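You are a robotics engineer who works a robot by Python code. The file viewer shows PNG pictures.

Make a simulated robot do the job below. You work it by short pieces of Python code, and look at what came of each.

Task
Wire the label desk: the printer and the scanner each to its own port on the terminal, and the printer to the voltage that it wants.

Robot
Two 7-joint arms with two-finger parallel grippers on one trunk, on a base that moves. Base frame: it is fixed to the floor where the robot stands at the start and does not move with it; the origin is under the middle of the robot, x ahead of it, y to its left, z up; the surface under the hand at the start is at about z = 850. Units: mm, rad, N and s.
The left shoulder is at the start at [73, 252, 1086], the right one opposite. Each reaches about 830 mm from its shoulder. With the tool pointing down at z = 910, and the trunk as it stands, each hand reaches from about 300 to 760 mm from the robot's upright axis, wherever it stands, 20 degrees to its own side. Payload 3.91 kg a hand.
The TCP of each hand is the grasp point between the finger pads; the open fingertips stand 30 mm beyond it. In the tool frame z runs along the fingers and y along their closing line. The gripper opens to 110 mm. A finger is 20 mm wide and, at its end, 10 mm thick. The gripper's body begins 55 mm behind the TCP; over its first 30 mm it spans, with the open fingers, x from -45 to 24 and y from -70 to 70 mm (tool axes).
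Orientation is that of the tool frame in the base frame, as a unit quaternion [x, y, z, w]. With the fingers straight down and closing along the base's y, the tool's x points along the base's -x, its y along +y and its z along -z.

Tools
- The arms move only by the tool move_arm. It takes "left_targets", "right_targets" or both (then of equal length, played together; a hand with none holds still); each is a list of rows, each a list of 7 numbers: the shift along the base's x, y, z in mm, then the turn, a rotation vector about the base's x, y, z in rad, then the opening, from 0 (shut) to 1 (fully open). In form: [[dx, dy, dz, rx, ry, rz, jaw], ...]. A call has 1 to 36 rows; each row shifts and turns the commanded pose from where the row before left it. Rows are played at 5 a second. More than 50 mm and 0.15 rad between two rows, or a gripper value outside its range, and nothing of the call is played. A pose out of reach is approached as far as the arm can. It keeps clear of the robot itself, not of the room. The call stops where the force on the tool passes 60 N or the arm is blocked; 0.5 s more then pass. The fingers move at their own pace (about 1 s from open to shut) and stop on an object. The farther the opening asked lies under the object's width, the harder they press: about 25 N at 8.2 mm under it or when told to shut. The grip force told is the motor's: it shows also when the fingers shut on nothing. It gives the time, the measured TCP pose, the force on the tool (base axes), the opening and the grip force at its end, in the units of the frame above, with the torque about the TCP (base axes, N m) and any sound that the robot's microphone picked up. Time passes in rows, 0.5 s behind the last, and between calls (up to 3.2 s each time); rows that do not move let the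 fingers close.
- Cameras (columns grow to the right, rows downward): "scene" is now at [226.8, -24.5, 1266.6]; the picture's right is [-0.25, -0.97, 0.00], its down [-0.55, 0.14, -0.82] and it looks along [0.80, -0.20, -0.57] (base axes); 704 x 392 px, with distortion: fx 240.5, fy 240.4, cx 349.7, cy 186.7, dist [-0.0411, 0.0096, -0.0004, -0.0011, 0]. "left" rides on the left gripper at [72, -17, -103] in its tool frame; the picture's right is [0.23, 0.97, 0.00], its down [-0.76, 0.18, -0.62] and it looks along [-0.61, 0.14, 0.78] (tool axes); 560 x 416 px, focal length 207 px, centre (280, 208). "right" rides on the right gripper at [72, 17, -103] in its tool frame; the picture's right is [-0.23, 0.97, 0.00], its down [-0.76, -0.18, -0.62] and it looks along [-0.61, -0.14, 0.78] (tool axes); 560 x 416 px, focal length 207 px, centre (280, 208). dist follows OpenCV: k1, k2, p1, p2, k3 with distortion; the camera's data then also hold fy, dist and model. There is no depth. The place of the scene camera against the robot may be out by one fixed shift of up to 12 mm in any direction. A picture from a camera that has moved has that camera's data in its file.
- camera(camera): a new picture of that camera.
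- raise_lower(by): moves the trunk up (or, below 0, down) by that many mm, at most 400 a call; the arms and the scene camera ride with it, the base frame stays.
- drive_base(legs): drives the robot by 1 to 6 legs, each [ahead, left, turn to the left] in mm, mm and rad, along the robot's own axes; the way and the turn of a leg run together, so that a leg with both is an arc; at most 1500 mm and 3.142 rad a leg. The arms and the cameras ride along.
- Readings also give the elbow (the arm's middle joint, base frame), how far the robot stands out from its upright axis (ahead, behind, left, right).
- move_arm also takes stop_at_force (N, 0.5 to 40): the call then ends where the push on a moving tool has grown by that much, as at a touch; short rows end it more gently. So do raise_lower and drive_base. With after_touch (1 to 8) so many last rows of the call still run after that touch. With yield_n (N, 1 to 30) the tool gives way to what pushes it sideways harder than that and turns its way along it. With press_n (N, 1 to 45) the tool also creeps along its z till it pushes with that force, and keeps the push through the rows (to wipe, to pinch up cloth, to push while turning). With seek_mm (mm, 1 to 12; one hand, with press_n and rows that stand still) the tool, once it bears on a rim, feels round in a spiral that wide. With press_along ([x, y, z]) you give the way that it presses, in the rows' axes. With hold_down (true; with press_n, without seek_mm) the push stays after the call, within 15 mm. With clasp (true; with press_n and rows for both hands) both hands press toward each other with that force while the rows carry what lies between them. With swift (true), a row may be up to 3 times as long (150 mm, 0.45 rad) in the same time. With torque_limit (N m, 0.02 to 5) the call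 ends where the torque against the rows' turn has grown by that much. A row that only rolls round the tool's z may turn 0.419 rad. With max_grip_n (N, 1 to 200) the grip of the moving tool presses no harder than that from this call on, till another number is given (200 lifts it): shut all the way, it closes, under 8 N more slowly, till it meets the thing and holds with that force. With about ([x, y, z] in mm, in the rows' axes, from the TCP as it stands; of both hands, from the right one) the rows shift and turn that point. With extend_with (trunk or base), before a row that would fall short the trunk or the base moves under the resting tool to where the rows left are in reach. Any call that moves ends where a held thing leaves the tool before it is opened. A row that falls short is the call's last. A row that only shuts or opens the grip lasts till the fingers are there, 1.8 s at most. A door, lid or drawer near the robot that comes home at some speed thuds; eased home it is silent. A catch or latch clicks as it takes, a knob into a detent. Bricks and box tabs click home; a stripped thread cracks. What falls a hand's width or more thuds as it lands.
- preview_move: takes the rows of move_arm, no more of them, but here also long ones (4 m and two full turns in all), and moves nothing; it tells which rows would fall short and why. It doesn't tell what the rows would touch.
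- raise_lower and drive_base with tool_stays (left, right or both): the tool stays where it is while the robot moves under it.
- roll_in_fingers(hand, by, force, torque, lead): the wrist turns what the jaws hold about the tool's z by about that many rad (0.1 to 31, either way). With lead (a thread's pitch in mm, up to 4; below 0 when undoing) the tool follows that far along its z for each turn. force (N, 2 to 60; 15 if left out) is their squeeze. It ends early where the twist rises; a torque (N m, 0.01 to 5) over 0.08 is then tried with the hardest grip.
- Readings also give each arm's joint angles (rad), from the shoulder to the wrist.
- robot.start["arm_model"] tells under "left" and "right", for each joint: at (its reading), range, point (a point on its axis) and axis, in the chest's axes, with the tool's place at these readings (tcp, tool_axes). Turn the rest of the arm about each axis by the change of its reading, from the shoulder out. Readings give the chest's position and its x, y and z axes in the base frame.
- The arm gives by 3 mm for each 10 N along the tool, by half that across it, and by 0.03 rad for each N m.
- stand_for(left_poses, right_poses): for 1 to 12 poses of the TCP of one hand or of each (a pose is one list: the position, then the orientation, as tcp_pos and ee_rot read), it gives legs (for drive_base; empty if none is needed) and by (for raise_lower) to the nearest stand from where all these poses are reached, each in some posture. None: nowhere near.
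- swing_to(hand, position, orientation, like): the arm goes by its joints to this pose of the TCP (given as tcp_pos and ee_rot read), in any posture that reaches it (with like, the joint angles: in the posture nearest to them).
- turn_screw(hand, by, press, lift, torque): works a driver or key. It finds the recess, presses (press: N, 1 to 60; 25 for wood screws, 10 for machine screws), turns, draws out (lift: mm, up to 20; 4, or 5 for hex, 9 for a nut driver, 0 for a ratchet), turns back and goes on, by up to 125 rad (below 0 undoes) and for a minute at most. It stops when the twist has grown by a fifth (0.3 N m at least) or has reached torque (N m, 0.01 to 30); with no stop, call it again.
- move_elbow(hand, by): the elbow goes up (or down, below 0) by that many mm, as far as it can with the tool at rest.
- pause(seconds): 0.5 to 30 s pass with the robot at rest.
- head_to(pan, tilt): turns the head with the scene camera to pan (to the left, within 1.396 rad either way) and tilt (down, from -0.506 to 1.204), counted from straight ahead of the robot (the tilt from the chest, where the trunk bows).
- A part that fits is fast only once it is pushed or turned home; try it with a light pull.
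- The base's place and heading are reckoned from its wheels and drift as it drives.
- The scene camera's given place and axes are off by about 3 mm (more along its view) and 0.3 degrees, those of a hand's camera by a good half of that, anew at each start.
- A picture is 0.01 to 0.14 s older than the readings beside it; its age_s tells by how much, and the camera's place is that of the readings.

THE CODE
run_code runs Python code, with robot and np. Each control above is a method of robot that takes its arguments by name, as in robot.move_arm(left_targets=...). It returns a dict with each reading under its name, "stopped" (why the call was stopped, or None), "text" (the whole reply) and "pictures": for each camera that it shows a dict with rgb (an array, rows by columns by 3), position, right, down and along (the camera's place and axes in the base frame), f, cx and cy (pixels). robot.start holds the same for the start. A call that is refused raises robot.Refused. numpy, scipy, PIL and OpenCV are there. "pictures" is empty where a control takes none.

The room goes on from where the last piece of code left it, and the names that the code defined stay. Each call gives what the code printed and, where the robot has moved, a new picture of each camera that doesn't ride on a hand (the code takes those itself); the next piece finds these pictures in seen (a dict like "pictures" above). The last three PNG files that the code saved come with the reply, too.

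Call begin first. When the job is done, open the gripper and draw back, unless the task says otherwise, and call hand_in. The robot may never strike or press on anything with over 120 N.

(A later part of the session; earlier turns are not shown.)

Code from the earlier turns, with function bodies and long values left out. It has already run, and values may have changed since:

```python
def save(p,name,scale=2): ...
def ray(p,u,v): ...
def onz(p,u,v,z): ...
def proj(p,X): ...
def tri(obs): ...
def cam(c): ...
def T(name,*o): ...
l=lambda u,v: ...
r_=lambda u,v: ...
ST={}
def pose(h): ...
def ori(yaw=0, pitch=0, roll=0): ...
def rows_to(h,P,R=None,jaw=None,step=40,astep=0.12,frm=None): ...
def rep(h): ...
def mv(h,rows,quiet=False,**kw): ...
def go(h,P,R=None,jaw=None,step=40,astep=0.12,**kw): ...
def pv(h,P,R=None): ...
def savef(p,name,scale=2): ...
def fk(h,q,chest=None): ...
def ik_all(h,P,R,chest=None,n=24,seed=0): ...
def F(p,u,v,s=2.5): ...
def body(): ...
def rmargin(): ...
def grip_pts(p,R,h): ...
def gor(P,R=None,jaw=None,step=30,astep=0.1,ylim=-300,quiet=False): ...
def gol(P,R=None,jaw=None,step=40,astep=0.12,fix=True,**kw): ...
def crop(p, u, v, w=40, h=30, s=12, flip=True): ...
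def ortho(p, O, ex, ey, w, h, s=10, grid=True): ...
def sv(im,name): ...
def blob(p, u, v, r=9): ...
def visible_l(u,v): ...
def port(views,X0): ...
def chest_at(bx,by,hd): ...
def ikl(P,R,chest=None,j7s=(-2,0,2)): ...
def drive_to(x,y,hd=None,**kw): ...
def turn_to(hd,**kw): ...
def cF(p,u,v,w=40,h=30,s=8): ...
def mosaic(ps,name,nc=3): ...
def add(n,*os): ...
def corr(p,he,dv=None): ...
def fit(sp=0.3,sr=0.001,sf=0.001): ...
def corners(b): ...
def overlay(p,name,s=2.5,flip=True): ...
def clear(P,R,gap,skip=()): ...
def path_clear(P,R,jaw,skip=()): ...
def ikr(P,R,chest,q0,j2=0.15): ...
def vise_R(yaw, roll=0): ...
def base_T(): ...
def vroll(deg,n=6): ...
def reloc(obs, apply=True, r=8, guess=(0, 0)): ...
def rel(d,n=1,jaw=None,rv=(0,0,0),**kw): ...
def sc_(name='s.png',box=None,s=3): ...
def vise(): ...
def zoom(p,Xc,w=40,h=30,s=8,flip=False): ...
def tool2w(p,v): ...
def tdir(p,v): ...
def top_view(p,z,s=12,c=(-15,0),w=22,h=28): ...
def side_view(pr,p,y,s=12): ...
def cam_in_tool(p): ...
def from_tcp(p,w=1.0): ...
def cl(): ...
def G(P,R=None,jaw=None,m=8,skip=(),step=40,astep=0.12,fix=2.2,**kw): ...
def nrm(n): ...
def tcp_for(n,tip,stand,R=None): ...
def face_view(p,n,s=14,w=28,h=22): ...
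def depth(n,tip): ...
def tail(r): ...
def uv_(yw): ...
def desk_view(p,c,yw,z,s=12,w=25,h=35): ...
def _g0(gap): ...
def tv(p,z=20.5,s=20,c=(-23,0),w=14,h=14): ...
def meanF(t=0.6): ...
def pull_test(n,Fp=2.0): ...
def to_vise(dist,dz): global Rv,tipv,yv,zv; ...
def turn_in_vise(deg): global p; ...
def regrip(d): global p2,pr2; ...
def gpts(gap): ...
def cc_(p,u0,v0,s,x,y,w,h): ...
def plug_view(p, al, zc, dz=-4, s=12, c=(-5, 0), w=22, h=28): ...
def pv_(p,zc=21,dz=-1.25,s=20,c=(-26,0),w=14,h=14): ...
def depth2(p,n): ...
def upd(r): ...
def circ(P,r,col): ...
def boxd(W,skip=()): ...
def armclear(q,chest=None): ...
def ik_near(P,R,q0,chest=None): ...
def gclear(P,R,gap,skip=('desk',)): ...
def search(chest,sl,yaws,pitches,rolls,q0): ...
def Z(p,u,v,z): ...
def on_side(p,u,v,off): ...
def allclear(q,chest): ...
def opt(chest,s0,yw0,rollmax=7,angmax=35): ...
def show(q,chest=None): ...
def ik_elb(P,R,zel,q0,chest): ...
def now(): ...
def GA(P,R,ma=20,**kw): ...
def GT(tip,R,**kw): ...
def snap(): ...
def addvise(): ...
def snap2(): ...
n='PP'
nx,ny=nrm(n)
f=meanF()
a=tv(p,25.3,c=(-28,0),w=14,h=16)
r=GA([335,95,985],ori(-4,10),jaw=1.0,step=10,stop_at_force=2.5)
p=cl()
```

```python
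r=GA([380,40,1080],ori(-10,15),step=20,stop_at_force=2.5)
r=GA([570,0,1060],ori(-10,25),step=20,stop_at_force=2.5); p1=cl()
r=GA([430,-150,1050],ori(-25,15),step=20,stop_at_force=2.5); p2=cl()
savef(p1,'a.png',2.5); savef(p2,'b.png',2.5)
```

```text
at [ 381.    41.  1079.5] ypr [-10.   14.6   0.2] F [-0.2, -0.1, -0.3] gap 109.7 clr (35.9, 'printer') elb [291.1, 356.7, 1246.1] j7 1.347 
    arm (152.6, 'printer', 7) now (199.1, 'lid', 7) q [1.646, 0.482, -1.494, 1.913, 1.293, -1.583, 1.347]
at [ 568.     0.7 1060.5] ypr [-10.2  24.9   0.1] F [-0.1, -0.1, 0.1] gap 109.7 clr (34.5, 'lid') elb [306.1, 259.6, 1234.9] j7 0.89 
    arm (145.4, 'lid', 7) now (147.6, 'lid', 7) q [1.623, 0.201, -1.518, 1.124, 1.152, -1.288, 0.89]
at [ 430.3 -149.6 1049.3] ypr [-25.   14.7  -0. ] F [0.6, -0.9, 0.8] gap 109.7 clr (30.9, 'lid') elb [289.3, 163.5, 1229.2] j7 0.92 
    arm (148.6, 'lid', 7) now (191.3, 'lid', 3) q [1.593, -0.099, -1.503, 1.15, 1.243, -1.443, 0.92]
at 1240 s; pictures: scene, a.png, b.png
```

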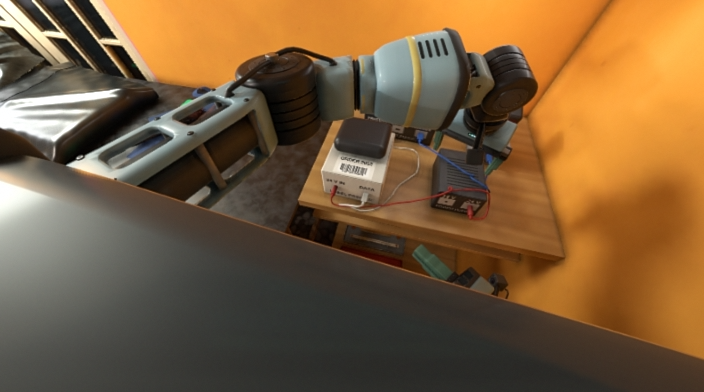

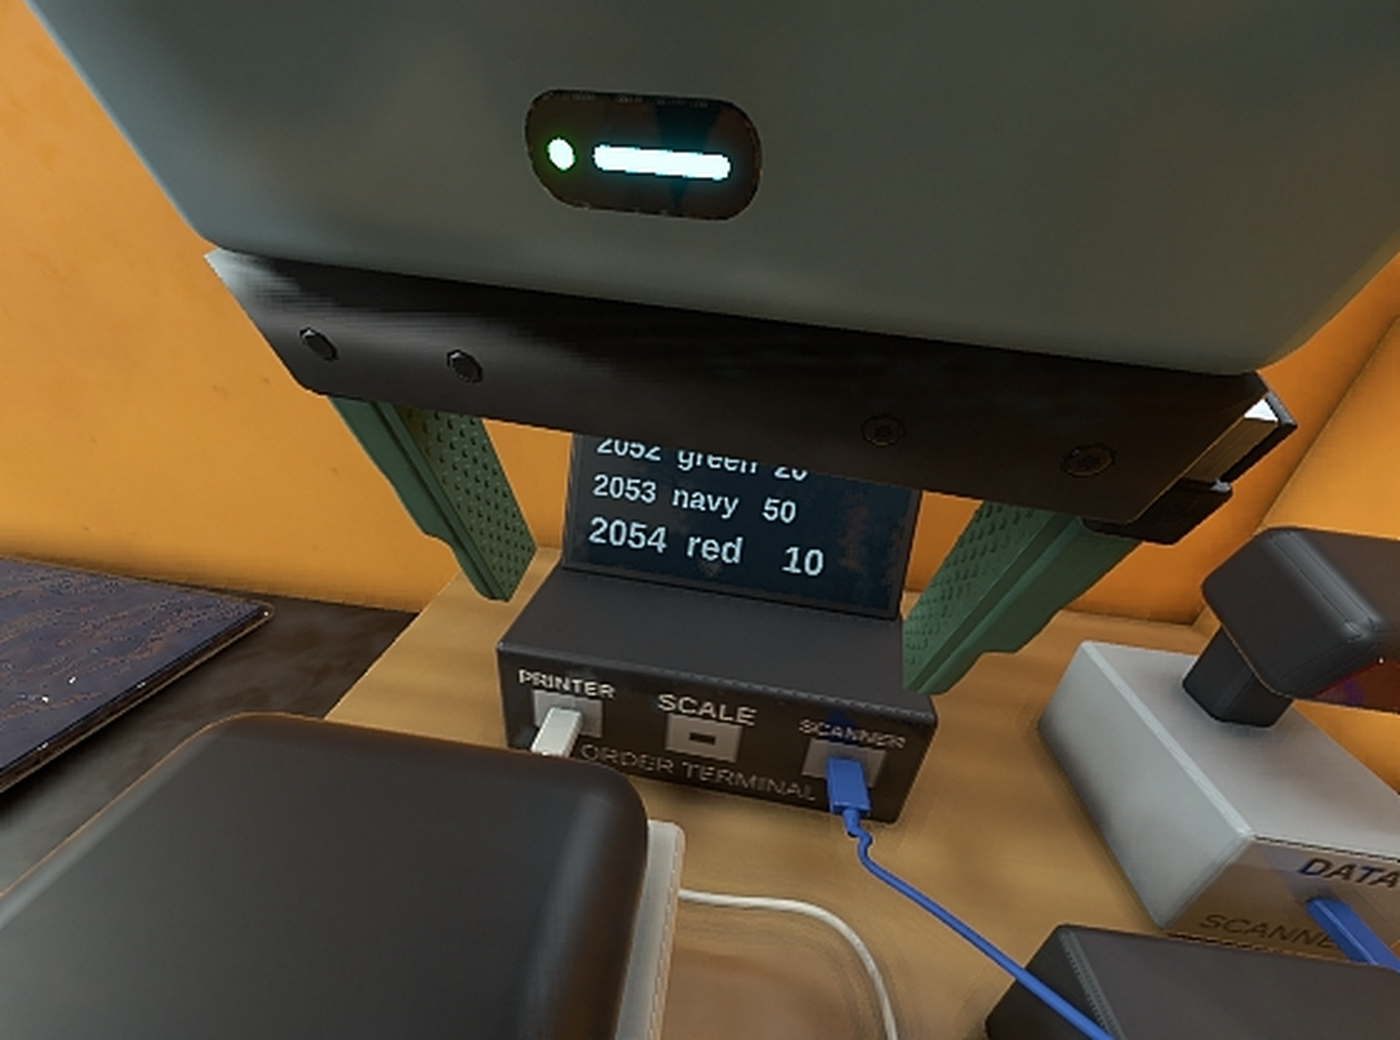

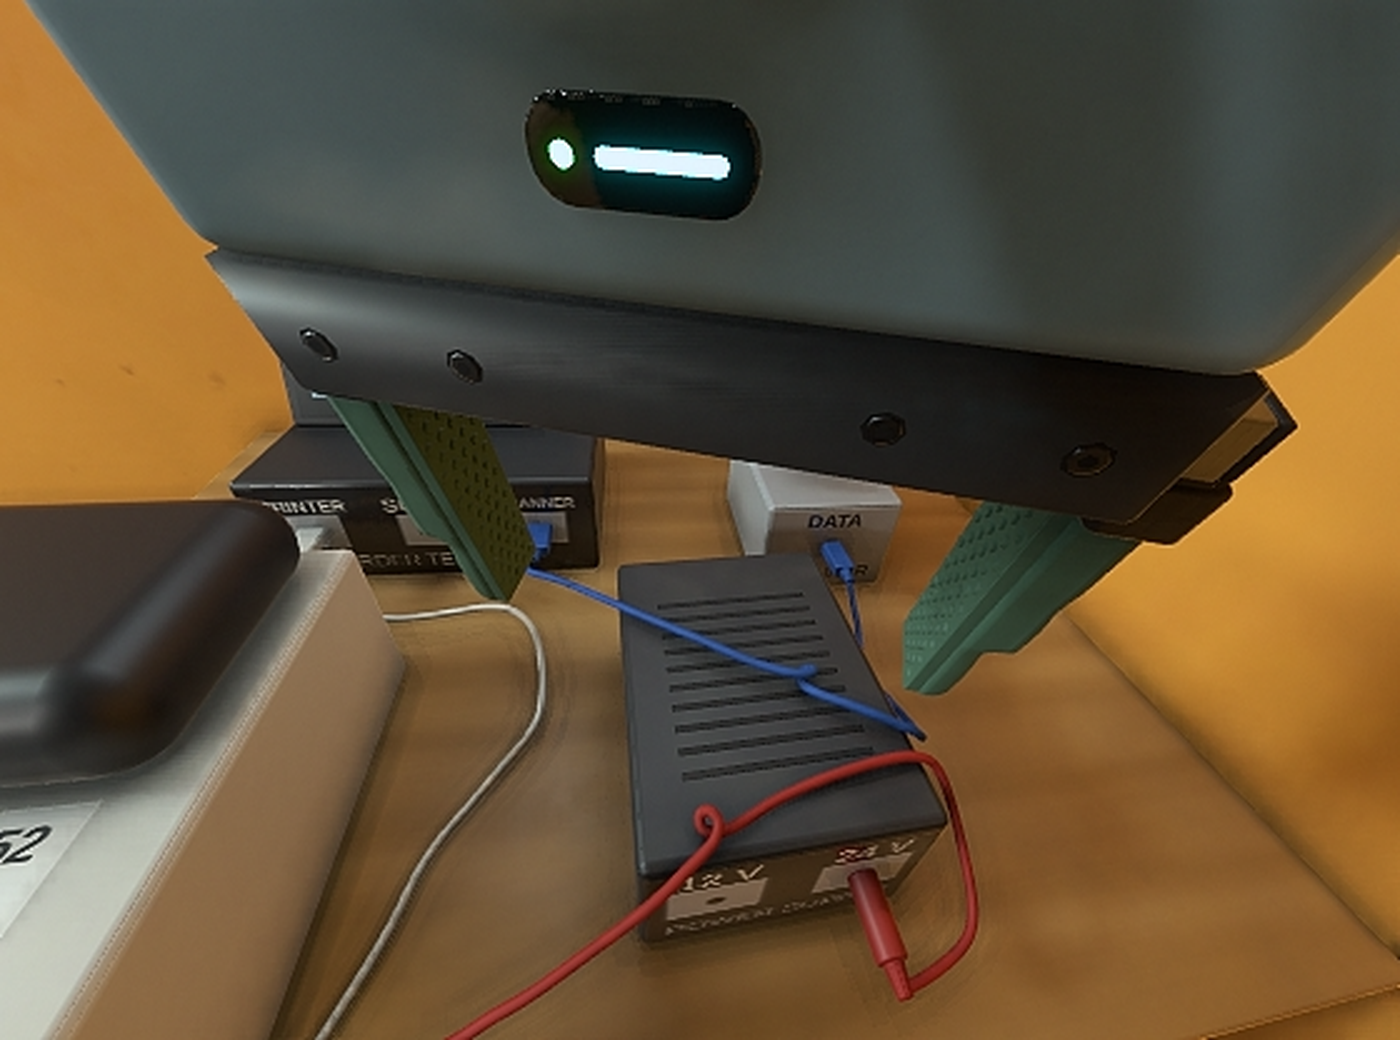

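```python
r=GA([360,20,1110],ori(-10,12),step=20,stop_at_force=2.5)
r=GA([265,240,1110],ori(0,0),step=20,stop_at_force=2.5)
mv('right',[[0,0,0,0,0,0,1.0]]*3)
upd(robot.pause(seconds=8))
sc_(box=(280,40,580,270),s=4.5); body(); print([k for k in ST if 'lean' in k], ST['stops so far'])
```

```text
at [ 361.4   19.5 1109. ] ypr [-9.8 12.3 -0.1] F [-0.2, 0.3, 0.4] gap 109.7 clr (66.7, 'lid') elb [297.5, 334.6, 1251.3] j7 1.389 
    arm (198.7, 'lid', 7) now (231.3, 'lid', 7) q [1.66, 0.412, -1.419, 1.901, 1.37, -1.674, 1.389]
at [ 265.8  238.6 1109.7] ypr [-0.1 -0.2 -0.1] F [-0.9, -0.3, -0.8] gap 109.7 clr (114.0, 'lid') elb [166.8, 528.3, 1251.8] j7 1.337 
    arm (241.1, 'lid', 7) now (281.5, 'printer', 7) q [1.606, 1.129, -1.312, 2.365, 1.67, -1.719, 1.337]
right p [212.  -98.5 961.5] z [0.633, 0.774, -0.0] y [-0.001, 0.0, -1.0] F [-0.9, -1.0, 0.2] T [0.02, -0.01, -0.01] gap 109.7 gf 0.0 stop None
chest [-74.4, 9.0, 1260.3] [0.9867, -0.1007, -0.1276] base [-60.4, 5.0, -0.094] out [347.0, 280.0, 607.0, 322.0] travel [-513.0, 1.0] 
 elbows [166.8, 528.3, 1251.8] [-215.6, -249.4, 955.8] 
 qL [1.606, 1.129, -1.312, 2.365, 1.67, -1.719, 1.337] 
 qR [-0.38, 0.065, -0.089, 2.203, -1.656, 0.883, 0.155]
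['the right forearm leant on something, up to 13 N', 'the right forearm leant on something, up to 46 N', 'the right forearm leant on something, up to 6 N', 'the right forearm leant on something, up to 15 N', 'the right forearm leant on something, up to 10 N'] 2
at 1269 s; pictures: scene, s.png
```

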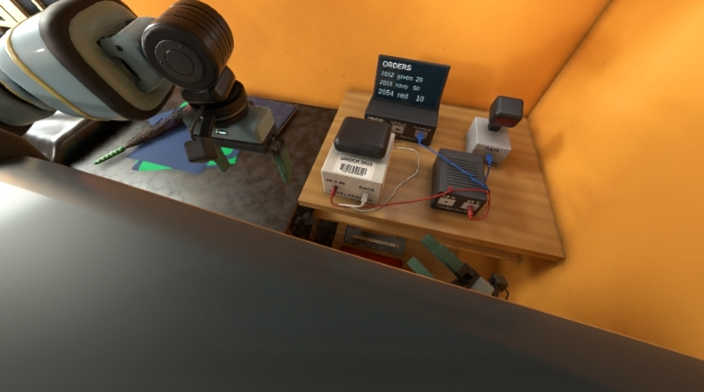

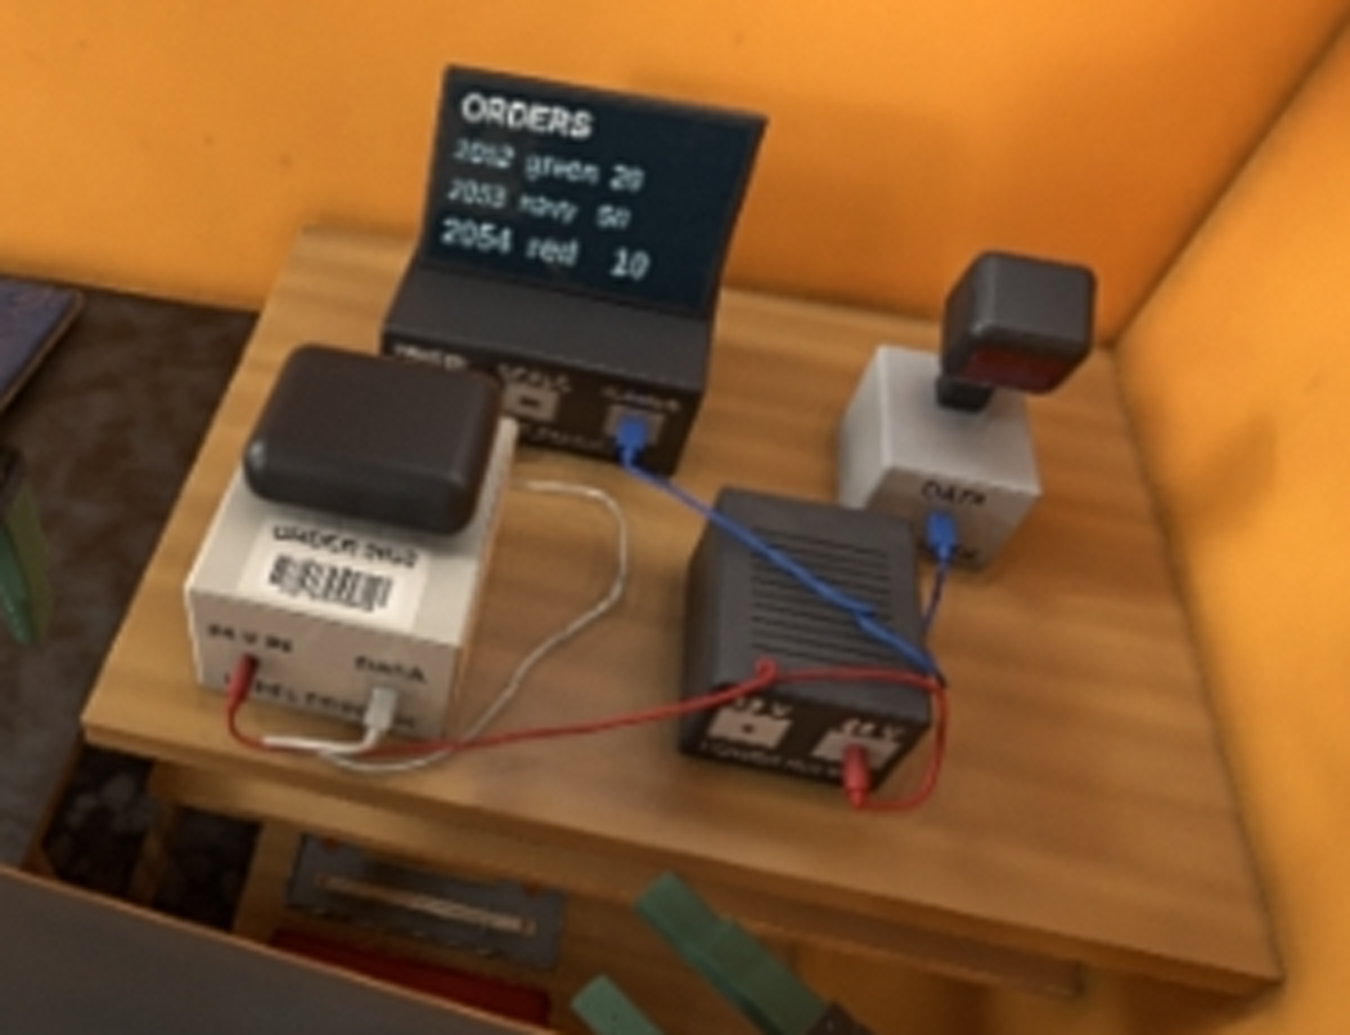

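Request:
hand_in()

```text
Handed in.
```

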